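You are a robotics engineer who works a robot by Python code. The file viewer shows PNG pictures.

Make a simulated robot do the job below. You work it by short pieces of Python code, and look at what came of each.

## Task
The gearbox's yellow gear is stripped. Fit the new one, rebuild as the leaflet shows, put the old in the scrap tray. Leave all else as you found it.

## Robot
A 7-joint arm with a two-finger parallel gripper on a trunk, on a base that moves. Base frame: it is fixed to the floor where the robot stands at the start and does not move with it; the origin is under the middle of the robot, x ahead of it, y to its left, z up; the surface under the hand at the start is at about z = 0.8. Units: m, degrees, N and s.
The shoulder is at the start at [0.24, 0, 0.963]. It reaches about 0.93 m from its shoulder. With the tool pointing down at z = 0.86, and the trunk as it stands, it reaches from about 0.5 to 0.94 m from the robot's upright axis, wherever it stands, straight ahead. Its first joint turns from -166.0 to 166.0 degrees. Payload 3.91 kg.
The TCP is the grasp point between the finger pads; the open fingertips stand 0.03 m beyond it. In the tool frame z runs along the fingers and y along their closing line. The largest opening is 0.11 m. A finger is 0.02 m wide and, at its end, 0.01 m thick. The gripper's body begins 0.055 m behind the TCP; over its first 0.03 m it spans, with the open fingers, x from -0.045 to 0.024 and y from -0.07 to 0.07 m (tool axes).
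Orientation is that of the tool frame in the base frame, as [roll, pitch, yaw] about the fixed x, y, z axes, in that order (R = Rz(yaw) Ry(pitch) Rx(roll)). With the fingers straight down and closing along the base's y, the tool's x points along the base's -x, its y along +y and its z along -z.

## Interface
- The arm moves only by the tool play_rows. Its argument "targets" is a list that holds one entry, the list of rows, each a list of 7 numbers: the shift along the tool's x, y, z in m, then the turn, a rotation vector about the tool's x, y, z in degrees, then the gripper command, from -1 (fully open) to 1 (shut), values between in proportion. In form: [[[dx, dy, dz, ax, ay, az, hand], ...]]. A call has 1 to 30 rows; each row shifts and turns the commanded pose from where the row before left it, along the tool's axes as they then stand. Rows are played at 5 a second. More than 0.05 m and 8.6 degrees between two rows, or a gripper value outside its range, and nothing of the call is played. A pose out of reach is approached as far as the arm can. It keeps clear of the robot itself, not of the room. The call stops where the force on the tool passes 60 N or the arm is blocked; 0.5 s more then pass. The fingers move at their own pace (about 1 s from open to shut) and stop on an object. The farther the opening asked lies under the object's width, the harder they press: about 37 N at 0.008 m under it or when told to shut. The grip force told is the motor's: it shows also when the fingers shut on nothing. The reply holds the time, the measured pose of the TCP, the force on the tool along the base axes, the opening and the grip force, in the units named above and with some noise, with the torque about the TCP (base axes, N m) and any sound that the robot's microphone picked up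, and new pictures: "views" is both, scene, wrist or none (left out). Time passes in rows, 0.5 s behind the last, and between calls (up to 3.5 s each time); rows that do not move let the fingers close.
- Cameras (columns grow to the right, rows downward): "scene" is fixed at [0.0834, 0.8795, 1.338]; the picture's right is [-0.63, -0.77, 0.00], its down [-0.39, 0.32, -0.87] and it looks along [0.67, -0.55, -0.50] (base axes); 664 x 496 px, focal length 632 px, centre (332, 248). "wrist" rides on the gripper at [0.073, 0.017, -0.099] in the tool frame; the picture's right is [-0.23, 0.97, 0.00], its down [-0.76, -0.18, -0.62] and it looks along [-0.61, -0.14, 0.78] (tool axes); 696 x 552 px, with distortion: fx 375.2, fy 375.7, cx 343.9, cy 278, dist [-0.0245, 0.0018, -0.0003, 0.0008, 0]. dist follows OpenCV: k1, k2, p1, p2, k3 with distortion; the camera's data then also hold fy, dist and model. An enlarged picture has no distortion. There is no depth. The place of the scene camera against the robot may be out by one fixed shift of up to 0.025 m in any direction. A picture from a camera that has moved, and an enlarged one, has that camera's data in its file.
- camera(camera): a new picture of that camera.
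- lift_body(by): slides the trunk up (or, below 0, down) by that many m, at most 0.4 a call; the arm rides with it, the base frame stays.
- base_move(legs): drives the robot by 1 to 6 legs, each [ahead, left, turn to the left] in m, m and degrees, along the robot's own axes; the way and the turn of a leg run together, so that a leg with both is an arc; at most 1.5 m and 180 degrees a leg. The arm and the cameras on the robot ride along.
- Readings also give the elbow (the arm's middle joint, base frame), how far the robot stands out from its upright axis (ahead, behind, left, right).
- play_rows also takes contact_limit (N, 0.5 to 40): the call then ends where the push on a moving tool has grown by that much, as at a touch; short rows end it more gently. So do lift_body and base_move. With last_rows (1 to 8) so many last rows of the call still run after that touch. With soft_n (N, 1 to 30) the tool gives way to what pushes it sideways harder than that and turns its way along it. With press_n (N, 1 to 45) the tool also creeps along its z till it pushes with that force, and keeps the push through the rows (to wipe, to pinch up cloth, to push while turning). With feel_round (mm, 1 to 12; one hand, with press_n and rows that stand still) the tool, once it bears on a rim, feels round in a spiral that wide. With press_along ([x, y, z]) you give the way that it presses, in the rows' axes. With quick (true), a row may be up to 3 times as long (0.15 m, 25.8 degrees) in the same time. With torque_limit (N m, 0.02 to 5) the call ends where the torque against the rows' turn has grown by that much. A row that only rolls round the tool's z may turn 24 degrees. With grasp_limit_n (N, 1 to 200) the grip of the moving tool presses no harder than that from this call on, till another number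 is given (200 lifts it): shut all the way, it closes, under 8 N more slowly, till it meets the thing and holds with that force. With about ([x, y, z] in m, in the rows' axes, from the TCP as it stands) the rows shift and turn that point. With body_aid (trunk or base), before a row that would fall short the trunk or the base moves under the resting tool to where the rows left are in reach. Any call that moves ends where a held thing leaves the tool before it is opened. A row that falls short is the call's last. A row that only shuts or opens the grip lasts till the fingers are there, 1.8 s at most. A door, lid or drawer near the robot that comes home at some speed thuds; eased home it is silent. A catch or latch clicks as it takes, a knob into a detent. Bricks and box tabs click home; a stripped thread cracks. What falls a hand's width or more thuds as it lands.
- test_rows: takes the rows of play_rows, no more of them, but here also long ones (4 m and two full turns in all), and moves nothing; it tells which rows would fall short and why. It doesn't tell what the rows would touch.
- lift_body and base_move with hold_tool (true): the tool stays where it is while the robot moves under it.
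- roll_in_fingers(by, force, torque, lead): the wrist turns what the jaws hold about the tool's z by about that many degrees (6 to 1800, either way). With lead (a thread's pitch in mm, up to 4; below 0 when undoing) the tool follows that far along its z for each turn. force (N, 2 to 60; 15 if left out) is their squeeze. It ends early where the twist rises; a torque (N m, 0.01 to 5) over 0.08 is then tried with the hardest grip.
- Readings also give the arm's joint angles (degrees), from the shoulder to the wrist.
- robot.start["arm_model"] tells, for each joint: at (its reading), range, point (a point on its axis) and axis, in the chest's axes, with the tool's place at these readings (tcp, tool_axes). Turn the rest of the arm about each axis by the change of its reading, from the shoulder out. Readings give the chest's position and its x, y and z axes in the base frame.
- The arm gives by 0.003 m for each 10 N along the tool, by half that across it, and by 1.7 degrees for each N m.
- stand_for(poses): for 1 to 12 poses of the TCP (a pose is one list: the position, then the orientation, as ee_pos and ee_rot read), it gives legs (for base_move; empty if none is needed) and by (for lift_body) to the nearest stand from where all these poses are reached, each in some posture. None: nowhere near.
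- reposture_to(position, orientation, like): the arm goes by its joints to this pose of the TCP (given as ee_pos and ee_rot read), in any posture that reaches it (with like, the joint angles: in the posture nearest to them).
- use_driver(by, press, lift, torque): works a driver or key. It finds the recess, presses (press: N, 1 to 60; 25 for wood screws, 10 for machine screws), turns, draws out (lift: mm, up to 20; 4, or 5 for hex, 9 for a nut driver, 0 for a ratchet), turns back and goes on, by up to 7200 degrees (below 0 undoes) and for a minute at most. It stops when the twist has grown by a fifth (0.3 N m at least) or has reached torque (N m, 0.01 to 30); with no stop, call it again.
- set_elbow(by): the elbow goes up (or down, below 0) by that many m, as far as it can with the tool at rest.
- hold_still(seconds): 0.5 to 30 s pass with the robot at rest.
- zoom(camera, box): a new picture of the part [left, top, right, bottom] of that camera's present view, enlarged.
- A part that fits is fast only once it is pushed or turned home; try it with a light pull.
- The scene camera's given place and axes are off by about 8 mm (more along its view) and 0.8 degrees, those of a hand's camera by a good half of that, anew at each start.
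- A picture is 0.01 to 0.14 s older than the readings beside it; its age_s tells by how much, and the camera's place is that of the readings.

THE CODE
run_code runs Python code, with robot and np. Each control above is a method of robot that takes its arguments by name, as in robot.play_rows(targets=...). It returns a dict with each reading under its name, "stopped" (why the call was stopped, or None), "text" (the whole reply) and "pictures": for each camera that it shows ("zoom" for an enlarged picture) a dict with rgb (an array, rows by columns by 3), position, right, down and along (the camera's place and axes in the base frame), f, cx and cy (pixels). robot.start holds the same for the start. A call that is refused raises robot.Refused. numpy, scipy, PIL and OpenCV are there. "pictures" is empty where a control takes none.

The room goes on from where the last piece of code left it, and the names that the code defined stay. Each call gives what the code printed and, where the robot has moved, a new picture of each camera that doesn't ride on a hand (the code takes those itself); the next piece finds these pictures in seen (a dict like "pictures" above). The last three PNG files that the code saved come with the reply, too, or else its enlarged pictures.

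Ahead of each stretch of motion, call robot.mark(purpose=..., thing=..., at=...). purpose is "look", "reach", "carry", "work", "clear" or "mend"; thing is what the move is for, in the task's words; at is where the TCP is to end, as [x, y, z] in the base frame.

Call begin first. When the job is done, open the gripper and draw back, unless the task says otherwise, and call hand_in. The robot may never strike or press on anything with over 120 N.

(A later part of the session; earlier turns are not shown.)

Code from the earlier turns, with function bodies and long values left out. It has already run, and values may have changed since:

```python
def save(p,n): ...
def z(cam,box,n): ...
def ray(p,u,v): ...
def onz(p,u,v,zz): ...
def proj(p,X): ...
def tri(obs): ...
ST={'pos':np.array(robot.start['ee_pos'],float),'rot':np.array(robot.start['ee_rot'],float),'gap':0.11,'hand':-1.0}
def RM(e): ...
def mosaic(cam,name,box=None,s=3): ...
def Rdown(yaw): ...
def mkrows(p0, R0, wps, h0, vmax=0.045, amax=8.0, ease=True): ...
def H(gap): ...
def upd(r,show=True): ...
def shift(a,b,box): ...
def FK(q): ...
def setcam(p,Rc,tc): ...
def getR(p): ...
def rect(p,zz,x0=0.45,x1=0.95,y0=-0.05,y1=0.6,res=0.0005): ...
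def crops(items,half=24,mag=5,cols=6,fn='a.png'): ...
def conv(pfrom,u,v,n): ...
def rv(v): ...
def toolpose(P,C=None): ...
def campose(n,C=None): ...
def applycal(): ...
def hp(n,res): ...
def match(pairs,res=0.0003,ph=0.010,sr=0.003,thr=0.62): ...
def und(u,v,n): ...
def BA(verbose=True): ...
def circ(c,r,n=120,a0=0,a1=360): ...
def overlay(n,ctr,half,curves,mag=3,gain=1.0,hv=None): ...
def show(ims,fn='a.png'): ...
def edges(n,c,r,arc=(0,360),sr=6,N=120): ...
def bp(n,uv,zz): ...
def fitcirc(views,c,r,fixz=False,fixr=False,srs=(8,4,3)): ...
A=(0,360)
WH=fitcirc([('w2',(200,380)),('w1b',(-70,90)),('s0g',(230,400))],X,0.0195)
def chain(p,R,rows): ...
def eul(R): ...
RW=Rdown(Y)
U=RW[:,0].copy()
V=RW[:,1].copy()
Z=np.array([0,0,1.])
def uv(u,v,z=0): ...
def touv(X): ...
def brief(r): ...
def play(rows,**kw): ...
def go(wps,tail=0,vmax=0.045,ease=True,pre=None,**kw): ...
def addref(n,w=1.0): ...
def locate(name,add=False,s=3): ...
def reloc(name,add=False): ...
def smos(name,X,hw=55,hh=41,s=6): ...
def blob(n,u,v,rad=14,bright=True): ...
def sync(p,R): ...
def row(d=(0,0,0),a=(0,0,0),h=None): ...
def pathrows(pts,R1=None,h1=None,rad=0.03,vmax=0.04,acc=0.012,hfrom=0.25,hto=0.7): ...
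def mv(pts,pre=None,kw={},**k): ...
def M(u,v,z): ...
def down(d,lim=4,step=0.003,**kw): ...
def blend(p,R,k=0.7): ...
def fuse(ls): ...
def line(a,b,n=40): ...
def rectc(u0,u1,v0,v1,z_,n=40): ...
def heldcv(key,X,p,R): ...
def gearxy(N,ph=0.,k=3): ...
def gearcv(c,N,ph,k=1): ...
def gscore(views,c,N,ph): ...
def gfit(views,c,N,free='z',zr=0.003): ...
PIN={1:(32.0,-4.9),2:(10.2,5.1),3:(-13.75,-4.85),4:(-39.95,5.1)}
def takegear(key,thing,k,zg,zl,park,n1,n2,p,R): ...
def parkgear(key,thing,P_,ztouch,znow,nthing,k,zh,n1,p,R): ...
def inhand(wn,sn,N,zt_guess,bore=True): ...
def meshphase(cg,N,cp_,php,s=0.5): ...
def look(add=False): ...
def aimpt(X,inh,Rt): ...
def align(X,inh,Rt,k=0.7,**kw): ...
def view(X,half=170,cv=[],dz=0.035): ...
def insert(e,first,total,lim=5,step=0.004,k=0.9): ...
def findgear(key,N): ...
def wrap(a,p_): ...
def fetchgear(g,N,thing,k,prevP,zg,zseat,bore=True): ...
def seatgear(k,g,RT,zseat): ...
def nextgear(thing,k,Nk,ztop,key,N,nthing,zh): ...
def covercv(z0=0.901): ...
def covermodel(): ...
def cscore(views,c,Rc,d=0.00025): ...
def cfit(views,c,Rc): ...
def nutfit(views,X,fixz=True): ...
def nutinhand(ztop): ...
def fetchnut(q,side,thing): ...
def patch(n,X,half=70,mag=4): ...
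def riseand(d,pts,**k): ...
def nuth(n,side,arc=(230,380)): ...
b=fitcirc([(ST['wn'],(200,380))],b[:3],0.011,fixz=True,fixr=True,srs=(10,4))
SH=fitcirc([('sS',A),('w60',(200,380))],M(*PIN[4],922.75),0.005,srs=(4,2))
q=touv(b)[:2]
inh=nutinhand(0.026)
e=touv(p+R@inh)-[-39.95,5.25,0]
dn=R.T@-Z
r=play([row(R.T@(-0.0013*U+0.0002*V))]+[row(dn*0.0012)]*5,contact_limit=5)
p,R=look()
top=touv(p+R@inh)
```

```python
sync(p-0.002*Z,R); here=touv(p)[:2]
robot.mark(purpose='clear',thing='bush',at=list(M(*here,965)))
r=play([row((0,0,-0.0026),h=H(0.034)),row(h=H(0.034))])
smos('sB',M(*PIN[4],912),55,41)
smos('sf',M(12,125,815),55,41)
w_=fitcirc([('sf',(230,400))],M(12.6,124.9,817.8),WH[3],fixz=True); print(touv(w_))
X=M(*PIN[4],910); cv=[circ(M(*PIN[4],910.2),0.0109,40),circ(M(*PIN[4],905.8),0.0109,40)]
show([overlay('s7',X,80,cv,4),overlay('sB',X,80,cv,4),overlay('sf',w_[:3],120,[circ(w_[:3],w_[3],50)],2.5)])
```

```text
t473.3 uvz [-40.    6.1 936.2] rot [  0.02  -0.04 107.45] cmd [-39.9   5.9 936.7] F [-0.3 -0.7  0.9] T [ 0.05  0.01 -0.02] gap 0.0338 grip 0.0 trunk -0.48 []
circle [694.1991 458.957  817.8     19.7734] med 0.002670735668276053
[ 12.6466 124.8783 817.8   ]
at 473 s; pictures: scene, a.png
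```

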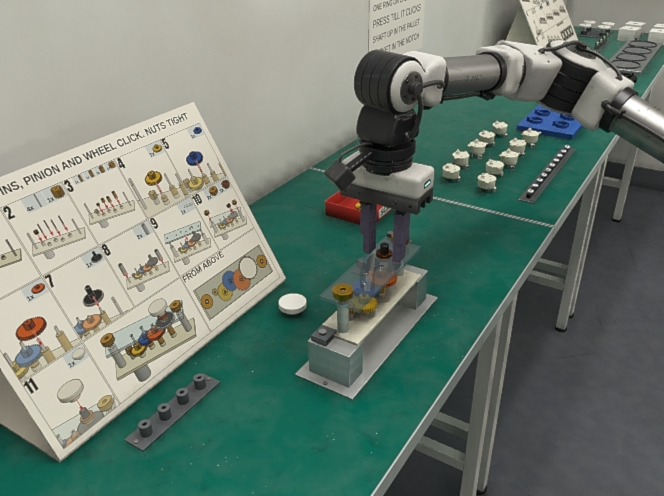

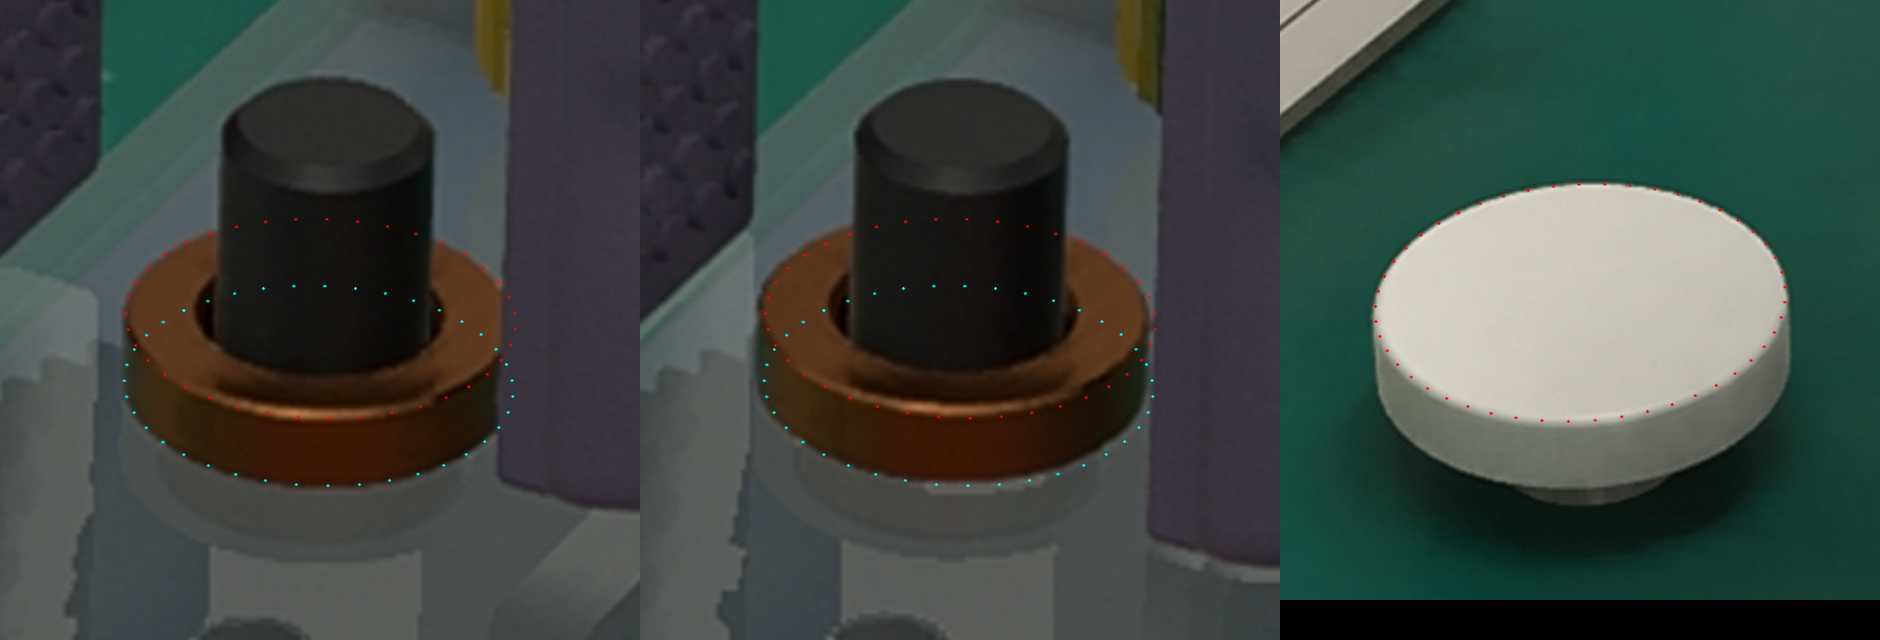

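```python
q=touv(w_)[:2]
robot.mark(purpose='reach',thing='wheel',at=list(M(*q,836)))
r=mv([M(*here,976),M(*q,976),M(*q,851)],rad=[0.018,0.05],h1=H(0.054),hfrom=0.25)
p,R=look()
w_=fitcirc([(ST['wn'],(220,360))],w_[:3],WH[3],fixz=True,fixr=True,srs=(10,4)); print(touv(w_))
show([overlay(ST['wn'],p+0.03*R[:,2],260,[circ(w_[:3],w_[3],50)],1.6)])
```

```text
t475.9 uvz [ 12.3 125.  851.3] rot [ -0.03  -0.06 107.49] cmd [ 12.6 124.9 851. ] F [ 0.9 -0.1  0.1] T [ 0.04  0.01 -0.06] gap 0.0537 grip 0.2 trunk -0.48 []
w70 n 21 med 1.05 vis-read [-0.3 -0.2 -0.7  0.8  0.5  0.5] TCP [ 12.16 124.63 850.59] tip [ 12.22 124.64 820.59] rot [ -0.01  -0.12 107.52]
circle [694.4385 458.7898 817.8     19.6893] med 0.04093177898705294
[ 12.4149 125.056  817.8   ]
at 476 s; pictures: scene, a.png
```

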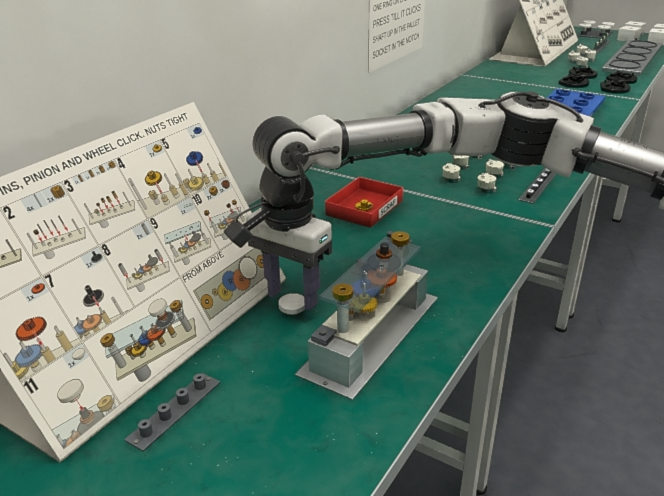

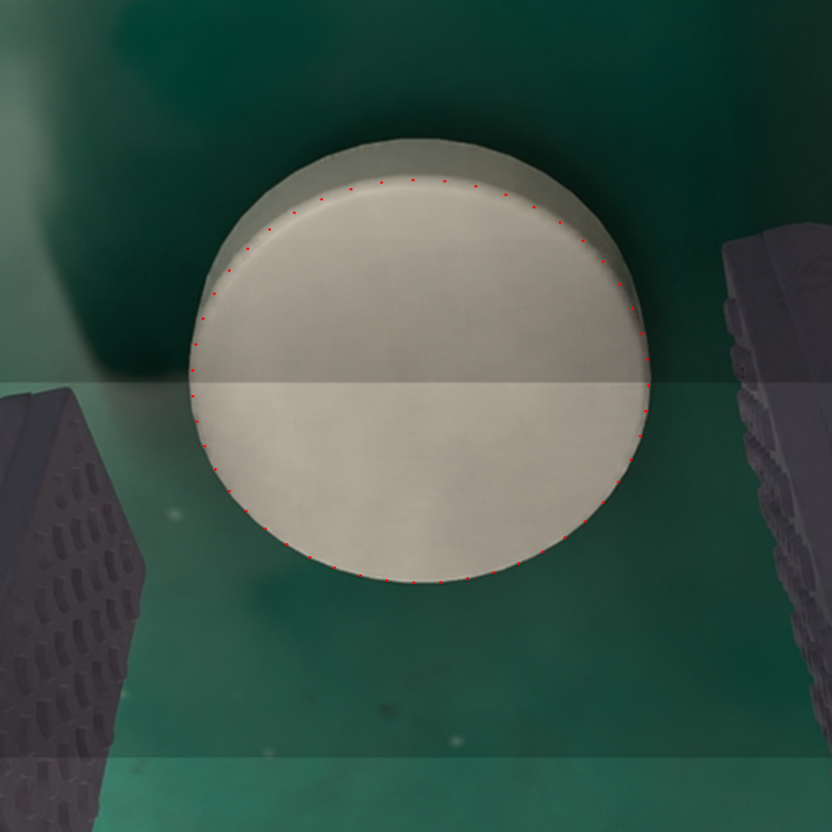

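```python
SH=fitcirc([('sB',A)],M(*PIN[4],922.75),0.005,fixz=True,srs=(4,2)); print('shaft',touv(SH))
blend(p,R,0.7); q=touv(w_)[:2]
r=play(mkrows(ST['cp'],ST['cR'],[(M(*q,836.8),RW,H(0.047))],0,vmax=0.006)+[row(h=1),row(h=1)])
assert 0.036<r['finger_gap']<0.041
blend(*fuse([r]),0.4)
robot.mark(purpose='carry',thing='wheel',at=list(M(*PIN[4],950)))
r=mv([M(*q,980),M(*PIN[4],980),M(*PIN[4],966)],rad=[0.05,0.012])
p,R=look(); sn='s'+ST['wn'][1:]; smos(sn,M(*PIN[4],930),55,45)
W=fitcirc([(ST['wn'],(200,380)),(sn,(250,380))],p+0.019*R[:,2],WH[3],fixr=True); inh=R.T@(W[:3]-p); print('wheel in tool',inh*1000,touv(W))
cv=[circ(W[:3],W[3],60),circ(W[:3]-0.008*Z,W[3],60),circ(W[:3]-0.0178*Z,0.0092,40)]
show([overlay(sn,M(*PIN[4],932),150,cv,2.9),overlay(ST['wn'],p+0.022*R[:,2],240,cv,1.8)])
```

```text
circle [596.0847 372.8615 922.75     4.9707] med 0.015270044124059828
shaft [-39.7519   5.3239 922.75  ]
t478.1 uvz [ 12.6 124.8 836.8] rot [  0.01  -0.08 107.47] cmd [ 12.4 125.1 836.8] F [ 0.1 -0.2  0.4] T [ 0.01  0.   -0.02] gap 0.0379 grip 37.1 trunk -0.48 []
t480.5 uvz [-39.2   4.9 966.9] rot [  0.01  -0.04 107.49] cmd [-39.9   5.1 966. ] F [0.7 1.3 0.5] T [0.01 0.01 0.01] gap 0.0379 grip 37.3 trunk -0.48 []
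w71 n 432 med 0.21 vis-read [ 0.5  0.  -1.  -0.5 -0.9  0.9] TCP [-39.33   5.41 965.82] tip [-39.33   5.42 935.82] rot [ -0.03  -0.   107.54]
circle [595.7886 373.6137 947.2494  19.6893] med 0.07922073755941943
wheel in tool [ 0.3828 -0.1482 18.5723] [-38.9455   5.2691 947.2494]
at 480 s; pictures: scene, a.png
```

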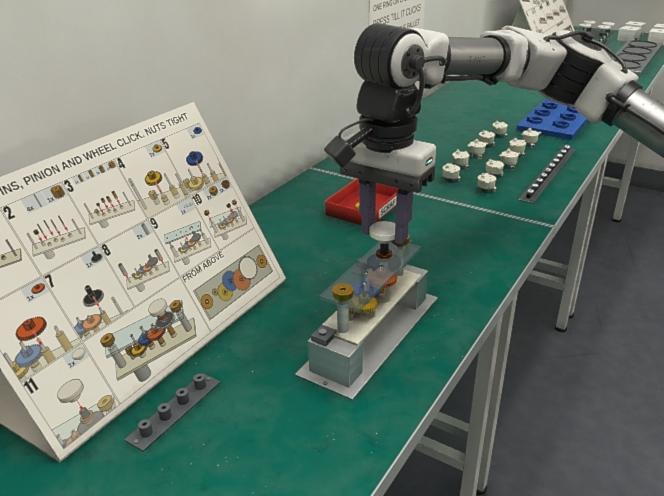

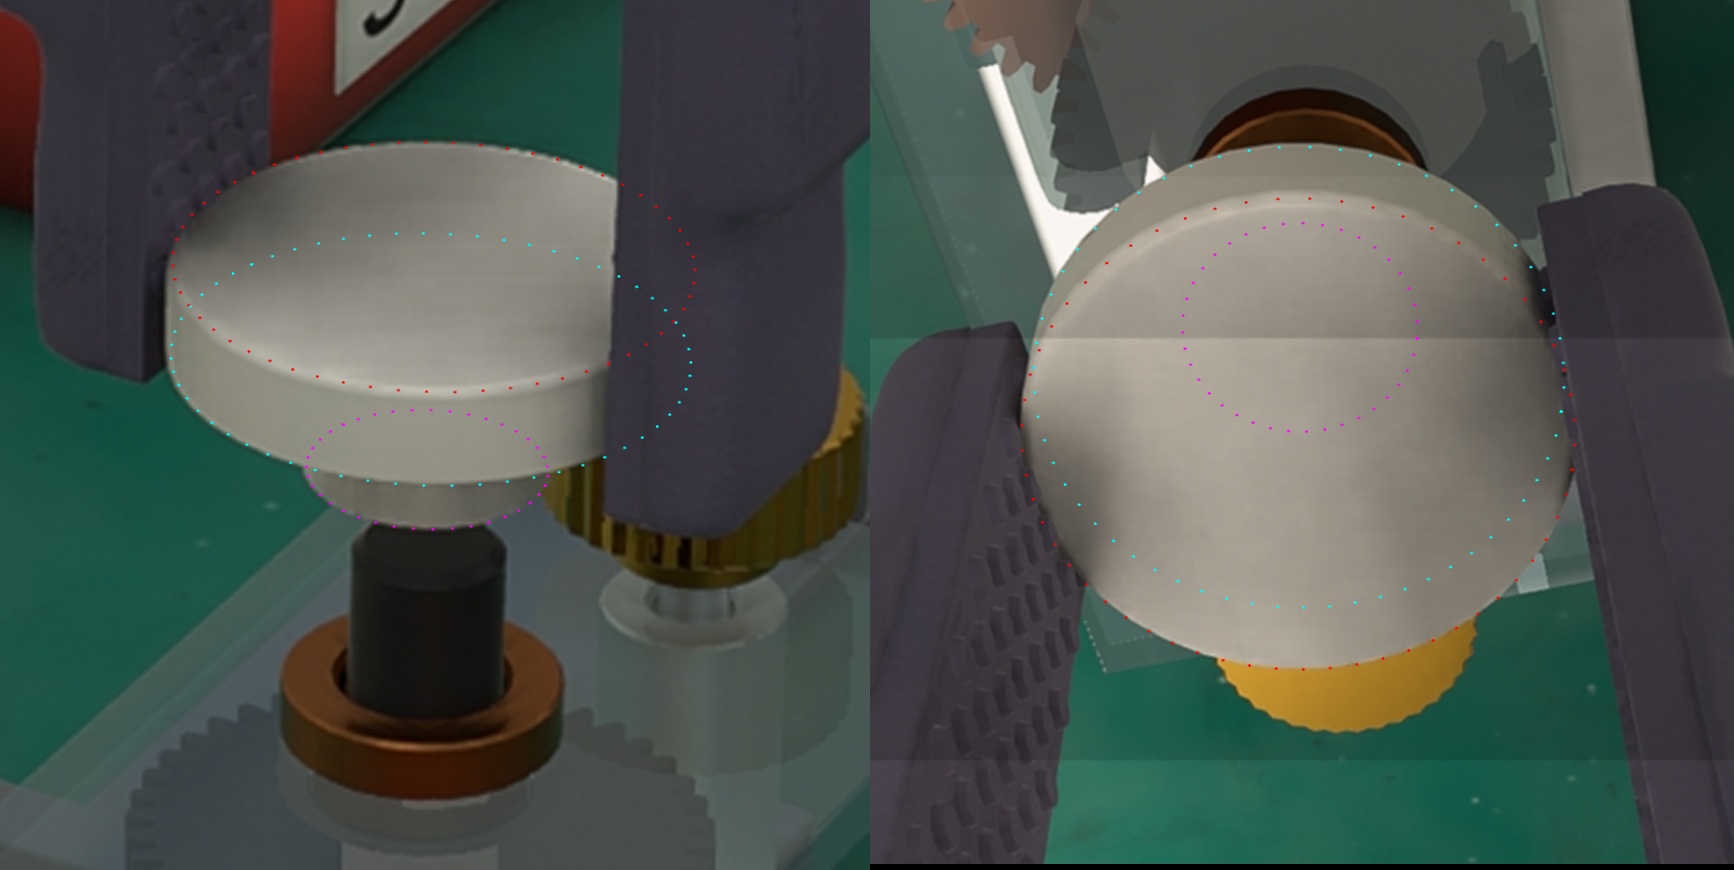

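```python
e=touv(p+R@inh)-[-39.75,5.25,0]
r=insert(e,0.004,0.018,lim=6,step=0.002,k=0.75)
p,R=look(); top=touv(p+R@inh); print('top',top)
view(M(*PIN[4],922),150,cv=[circ(WH[:3],WH[3],60)],dz=0.022)
```

```text
t482.6 uvz [-40.4   5.3 949.4] rot [ -0.14  -0.14 107.51] cmd [-39.9   5.4 947.8] F [0.4 0.1 2.2] T [-0.01  0.06  0.  ] gap 0.0379 grip 36.5 trunk -0.48 ['heard: snap']
w72 n 389 med 0.23 vis-read [-0.  -0.1 -0.3 -1.3 -0.4  0.5] TCP [-40.56   5.18 949.12] tip [-40.52   5.25 919.12] rot [ -0.14  -0.07 107.54]
top [-40.1521   5.0794 930.5477]
at 483 s; pictures: scene, a.png
```

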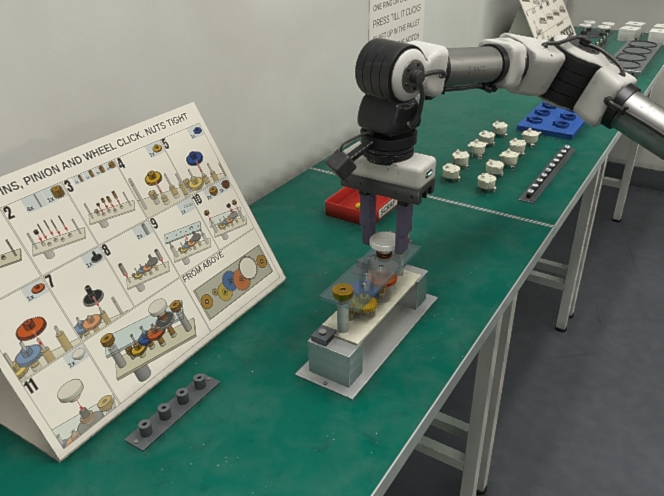

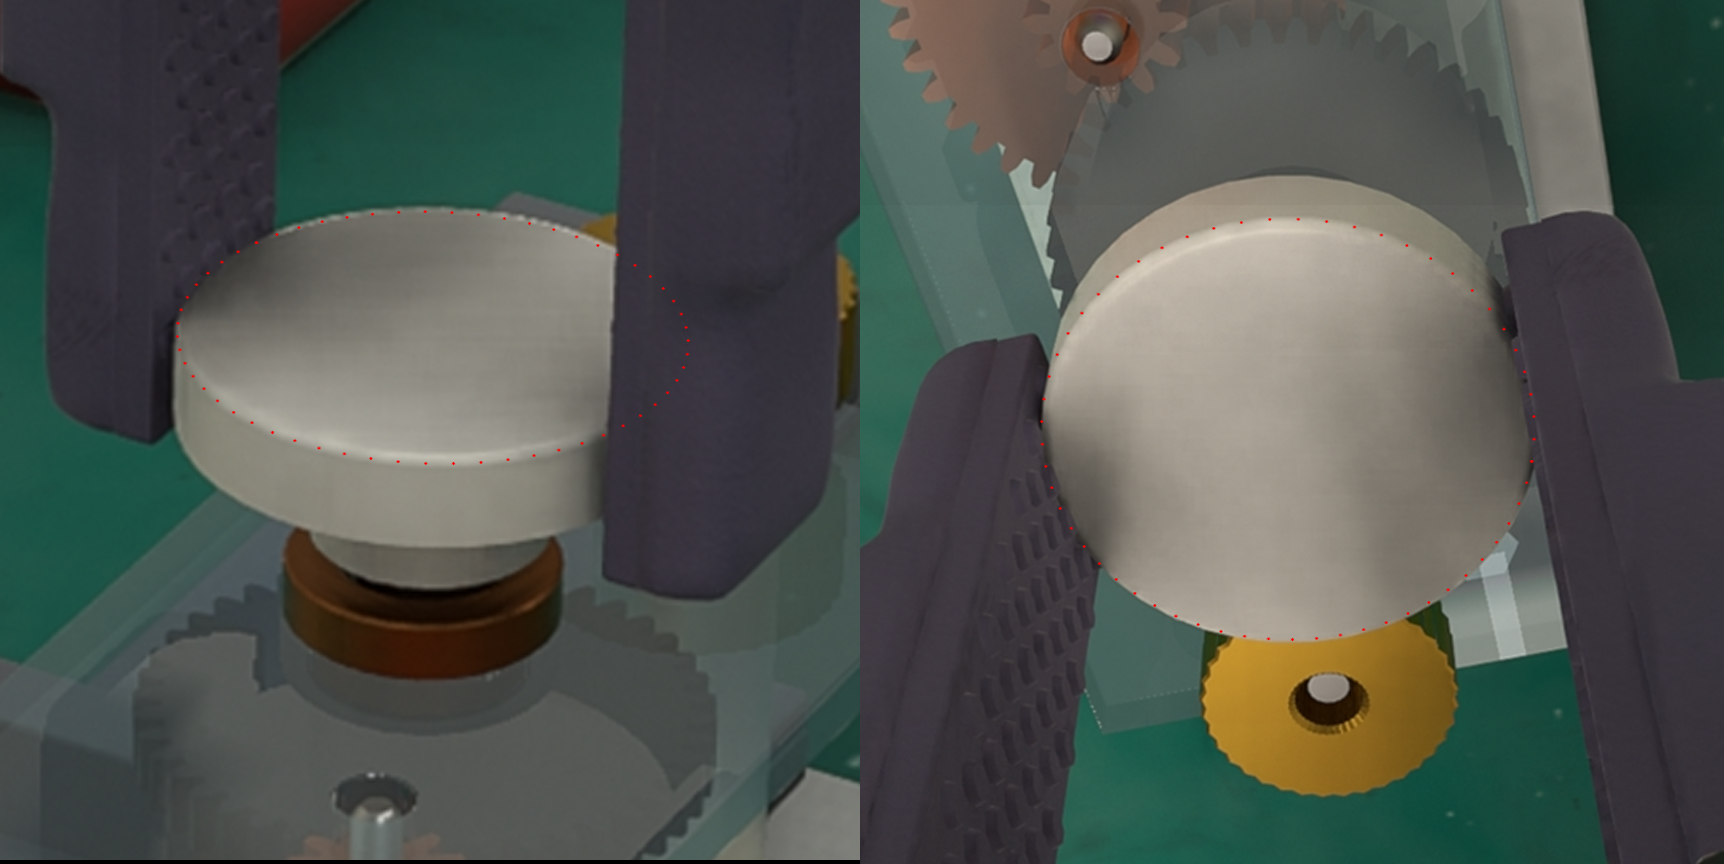

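```python
sync(p-0.001*Z,R)
robot.mark(purpose='work',thing='wheel',at=list(p))
r=play([row((0,0,0.0012))]*2)
r=play([row((0,0,-0.0017))]*2)
r=play([row((0,0,-0.0007))]*3,contact_limit=2.5)
p,R=look(); top=touv(p+R@inh); print('top',top)
view(M(*PIN[4],915),150,cv=[circ(WH[:3],WH[3],60),gearcv(M(*PIN[4],896.8),44,2.76)],dz=0.022)
gfit(['s'+ST['wn'][1:]],M(*PIN[4],897.5),44); gfit(['s72'],M(*PIN[4],897.5),44)
```

```text
t483.2 uvz [-40.7   5.5 949.3] rot [ -0.3   -0.11 107.5 ] cmd [-40.6   5.2 945.7] F [-0.2  0.6  9.1] T [-0.09 -0.02 -0.03] gap 0.0379 grip 37.1 trunk -0.48 []
t483.7 uvz [-40.4   5.2 949.4] rot [ -0.19  -0.09 107.51] cmd [-40.6   5.2 949.1] F [0.1 0.8 2.5] T [-0.    0.01  0.02] gap 0.0379 grip 37.6 trunk -0.48 []
t484.6 uvz [-40.7   5.2 951.1] rot [ -0.03  -0.03 107.49] cmd [-40.6   5.2 951.2] F [-0.5  0.5 -1.1] T [-0.    0.01  0.03] gap 0.0379 grip 37.1 trunk -0.48 []
w73 n 374 med 0.25 vis-read [ 0.   0.2 -0.5  0.3 -0.7  0.4] TCP [-40.46   5.27 950.66] tip [-40.44   5.31 920.66] rot [ -0.07  -0.04 107.52]
top [-40.0668   5.1496 932.0875]
gear 44 [-39.85   5.1  896.09] phase 0.24 score 0.112
gear 44 [-39.85   5.1  894.79] phase 0.12 score 0.114
at 485 s; pictures: scene, a.png
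```

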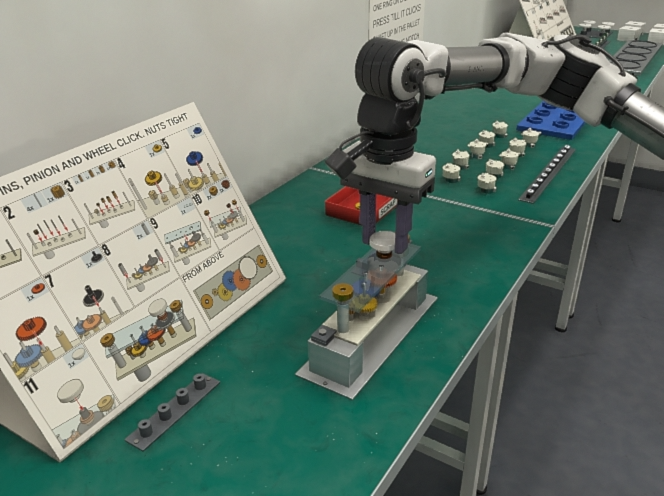

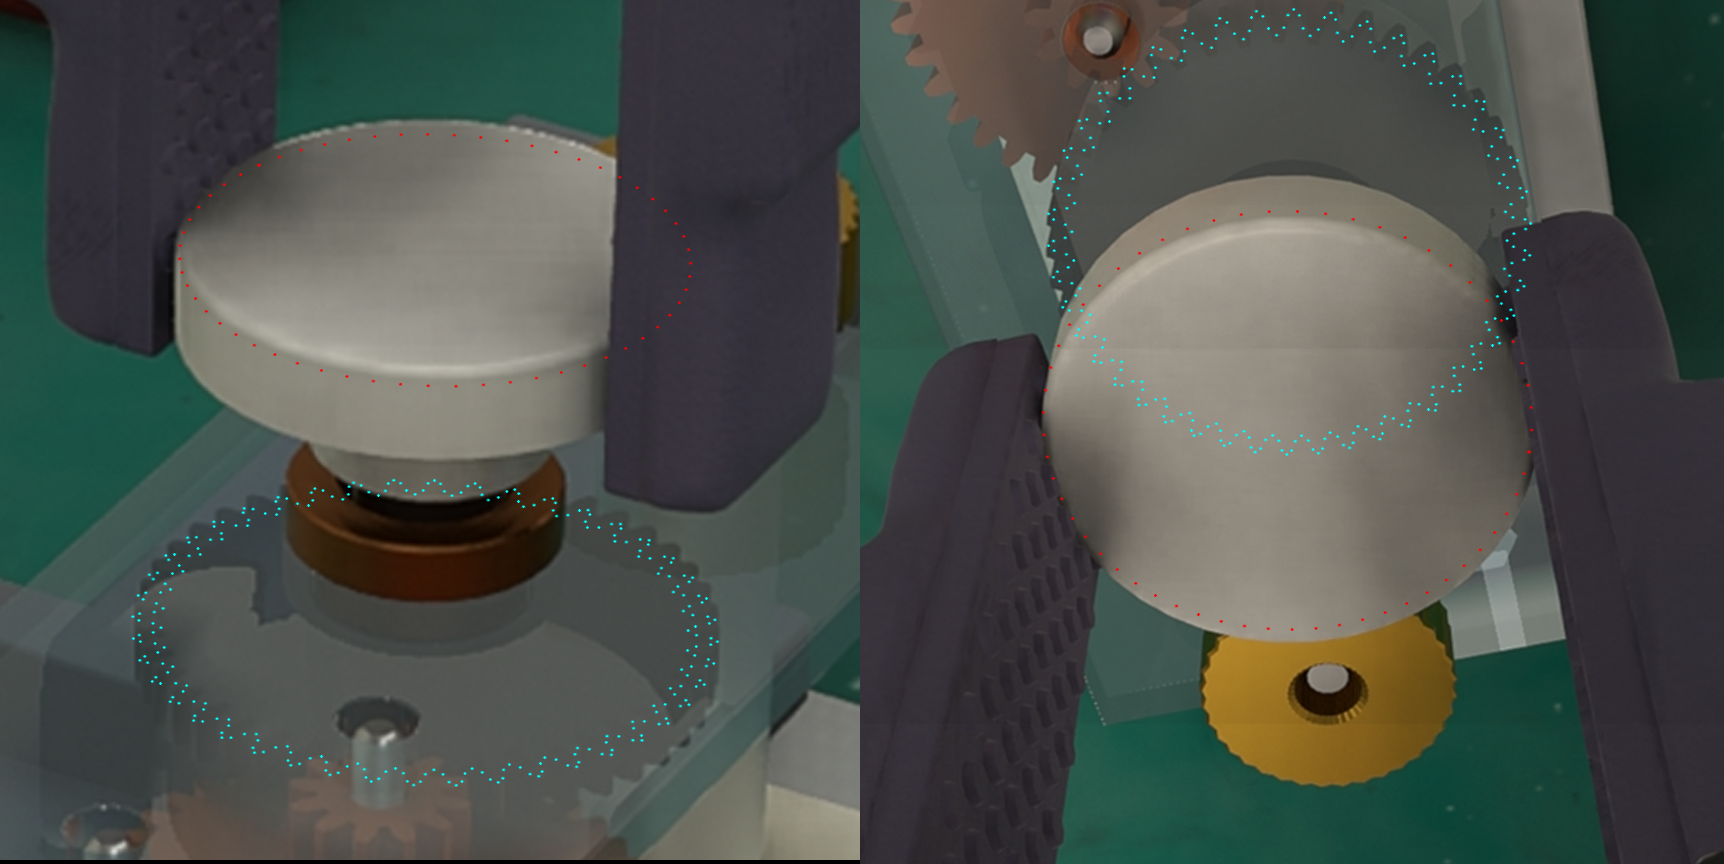

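```python
r=play([row((0,0,0.001))]*2)
here=touv(ST['cp'])[:2]
robot.mark(purpose='clear',thing='wheel',at=list(M(-40,-15,1040)))
r=play([row(h=H(0.06))])
r=mv([M(*here,1000),M(-40,-15,1040)],rad=0.02,h1=-1.0,hfrom=0.3)
p,R=look()
smos('sE',M(0,0,890),75,70)
W=fitcirc([(ST['wn'],(200,380)),('sE',(230,400))],WH[:3],WH[3],fixr=True); print('wheel',touv(W),'was',touv(WH))
print('nuts',nuth('sE','L'),nuth('s0g','L'),nuth('sE','R',(230,330)),nuth('s0g','R',(230,330)))
show([overlay('s0g',M(0,0,890),310,[],1.5,hv=340),overlay('sE',M(0,0,890),310,[],1.5,hv=340)])
m=mosaic('scene','sEnd',[0,90,664,496],2); save(m,'b.png')
```

```text
t485.4 uvz [-40.5   6.5 950.5] rot [  0.09  -0.11 107.49] cmd [-40.6   5.2 949.2] F [ 0.6 -2.  -0.1] T [ 0.07  0.   -0.02] gap 0.0379 grip 37.0 trunk -0.48 []
t486.2 uvz [-40.5   6.6 950.5] rot [  0.14  -0.16 107.54] cmd [-40.6   5.2 949.2] F [ 0.4 -0.7 -0.2] T [ 0.01  0.04 -0.03] gap 0.0602 grip 0.0 trunk -0.48 []
t487.7 uvz [ -40.8  -13.9 1039.9] rot [  0.05  -0.23 107.8 ] cmd [ -40.  -15. 1040.] F [ 0.8  0.5 -1.1] T [ 0.   -0.04  0.03] gap 0.1097 grip 0.1 trunk -0.48 []
w74 n 585 med 0.19 vis-read [-0.   0.3 -0.6 -1.4  1.1  0.1] TCP [ -40.5   -13.87 1039.32] tip [ -40.41  -13.94 1009.32] rot [  0.14  -0.17 107.81]
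circle [595.8989 372.8238 930.6446  19.6893] med 0.048469608190757074
wheel [-39.7317   5.1354 930.6446] was [-39.7113   5.1269 930.579 ]
nuts 919.3341072984255 919.3664162716992 919.3529135318438 919.3949035445687
at 488 s; pictures: scene, a.png, b.png
```

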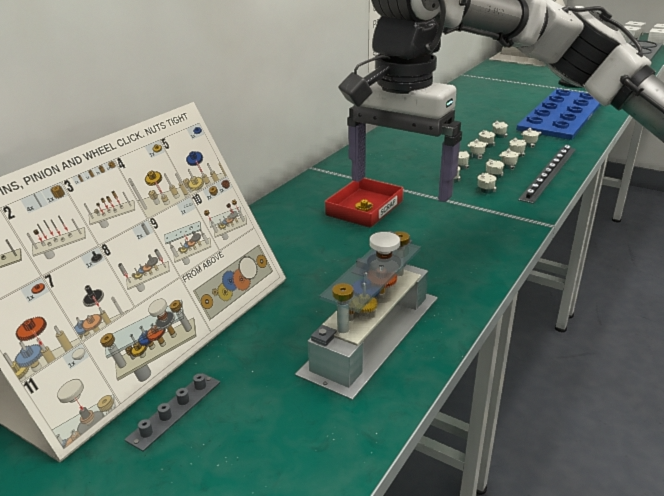

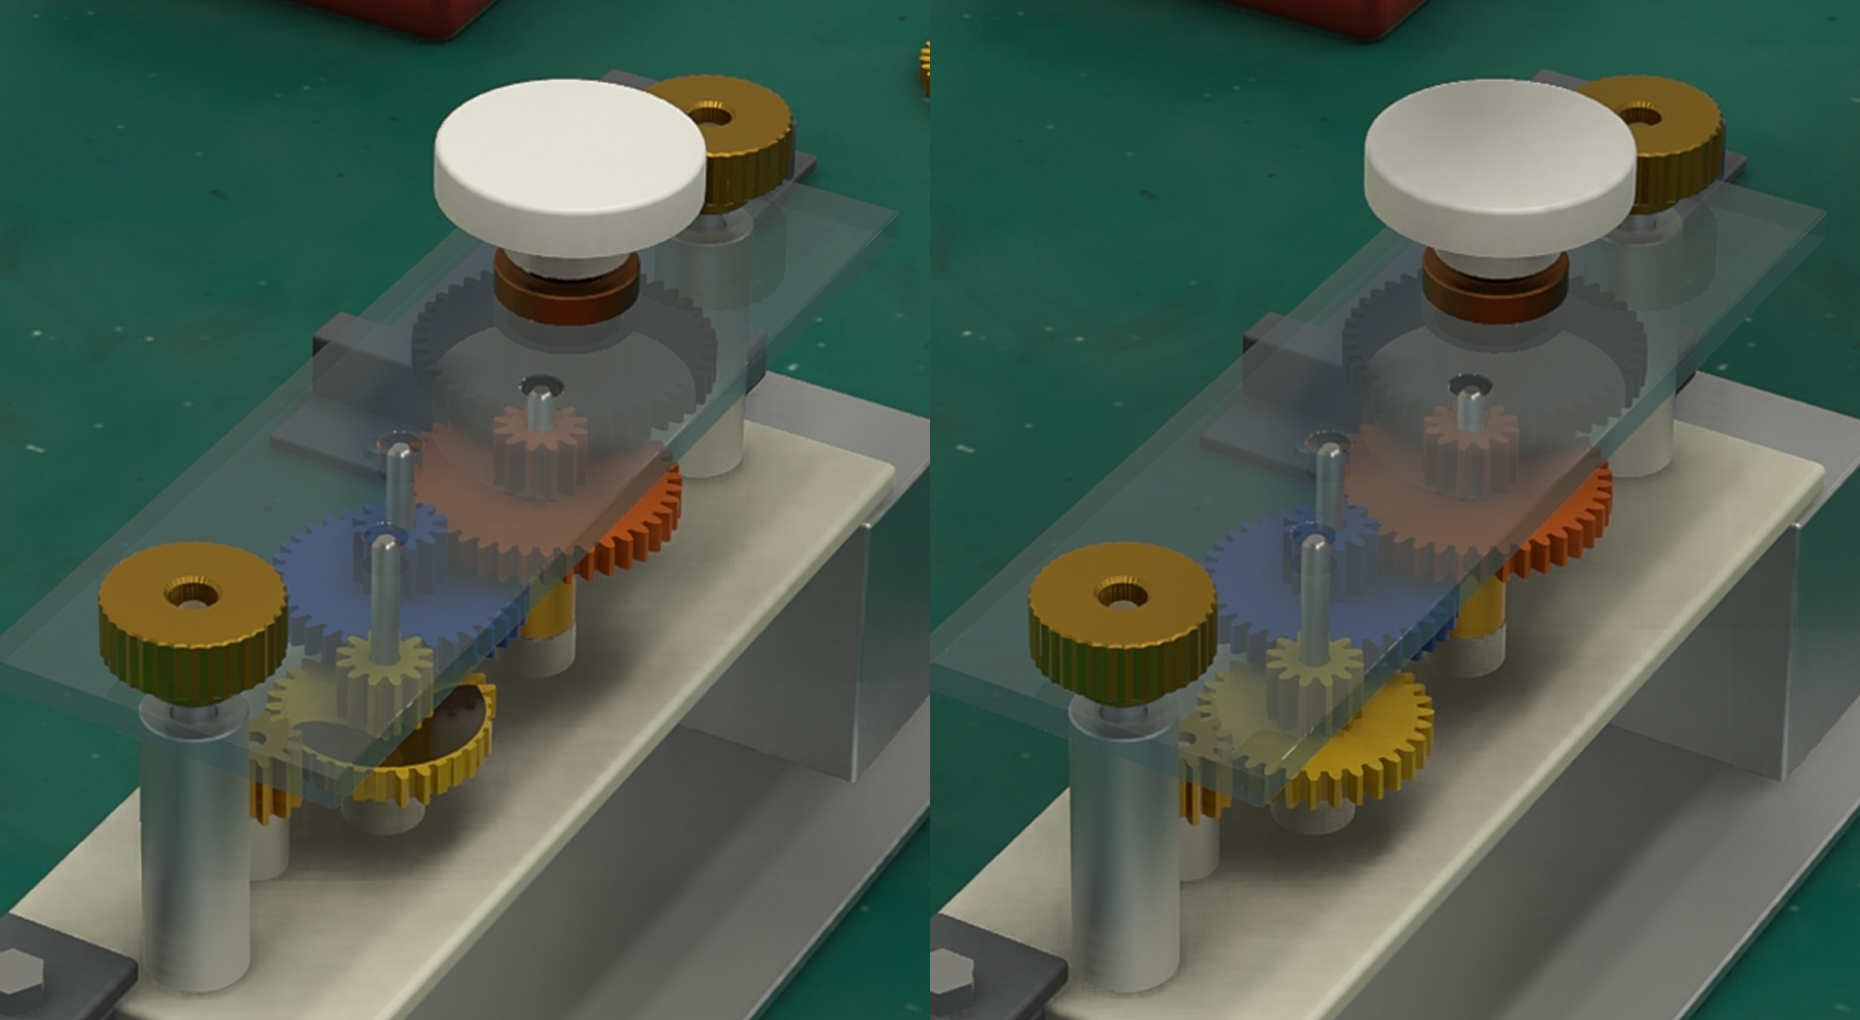

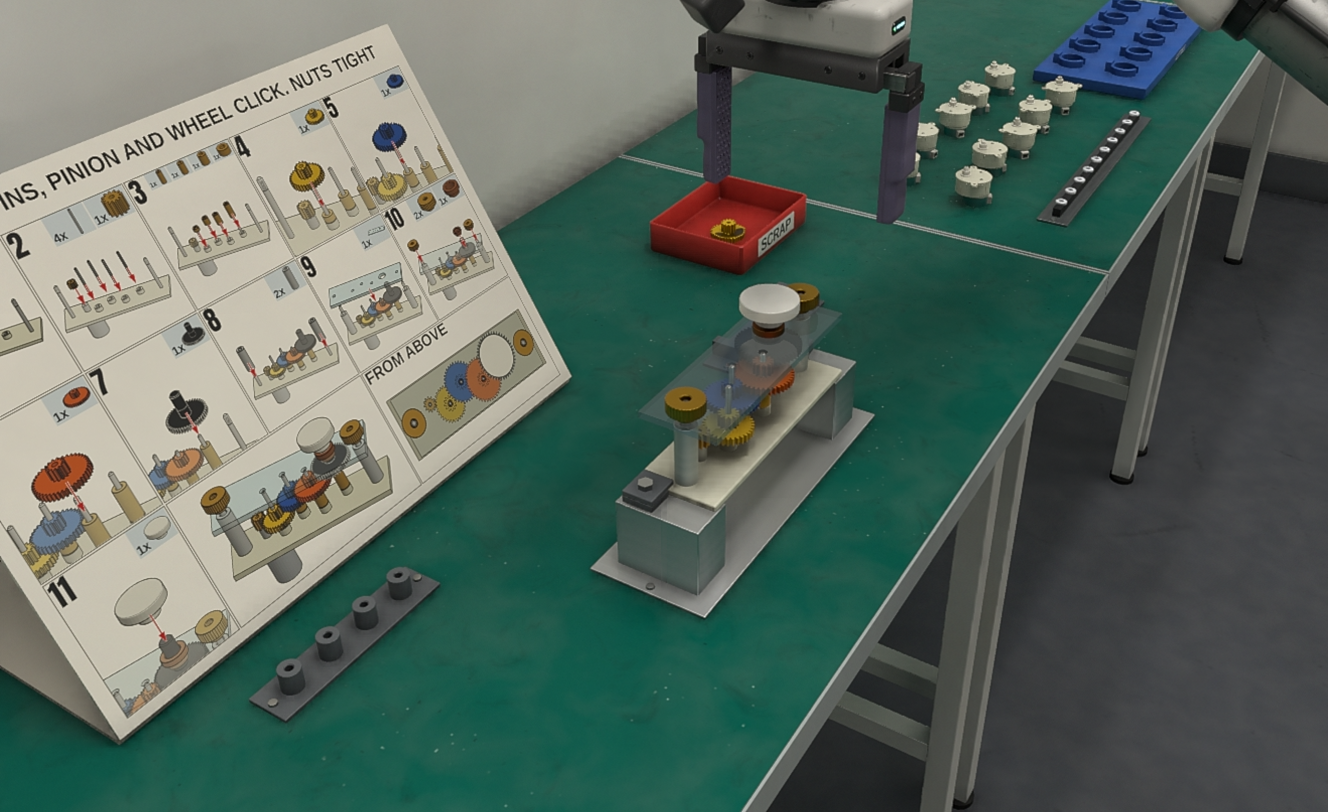

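Request:
hand_in()

```text
Handed in.
```

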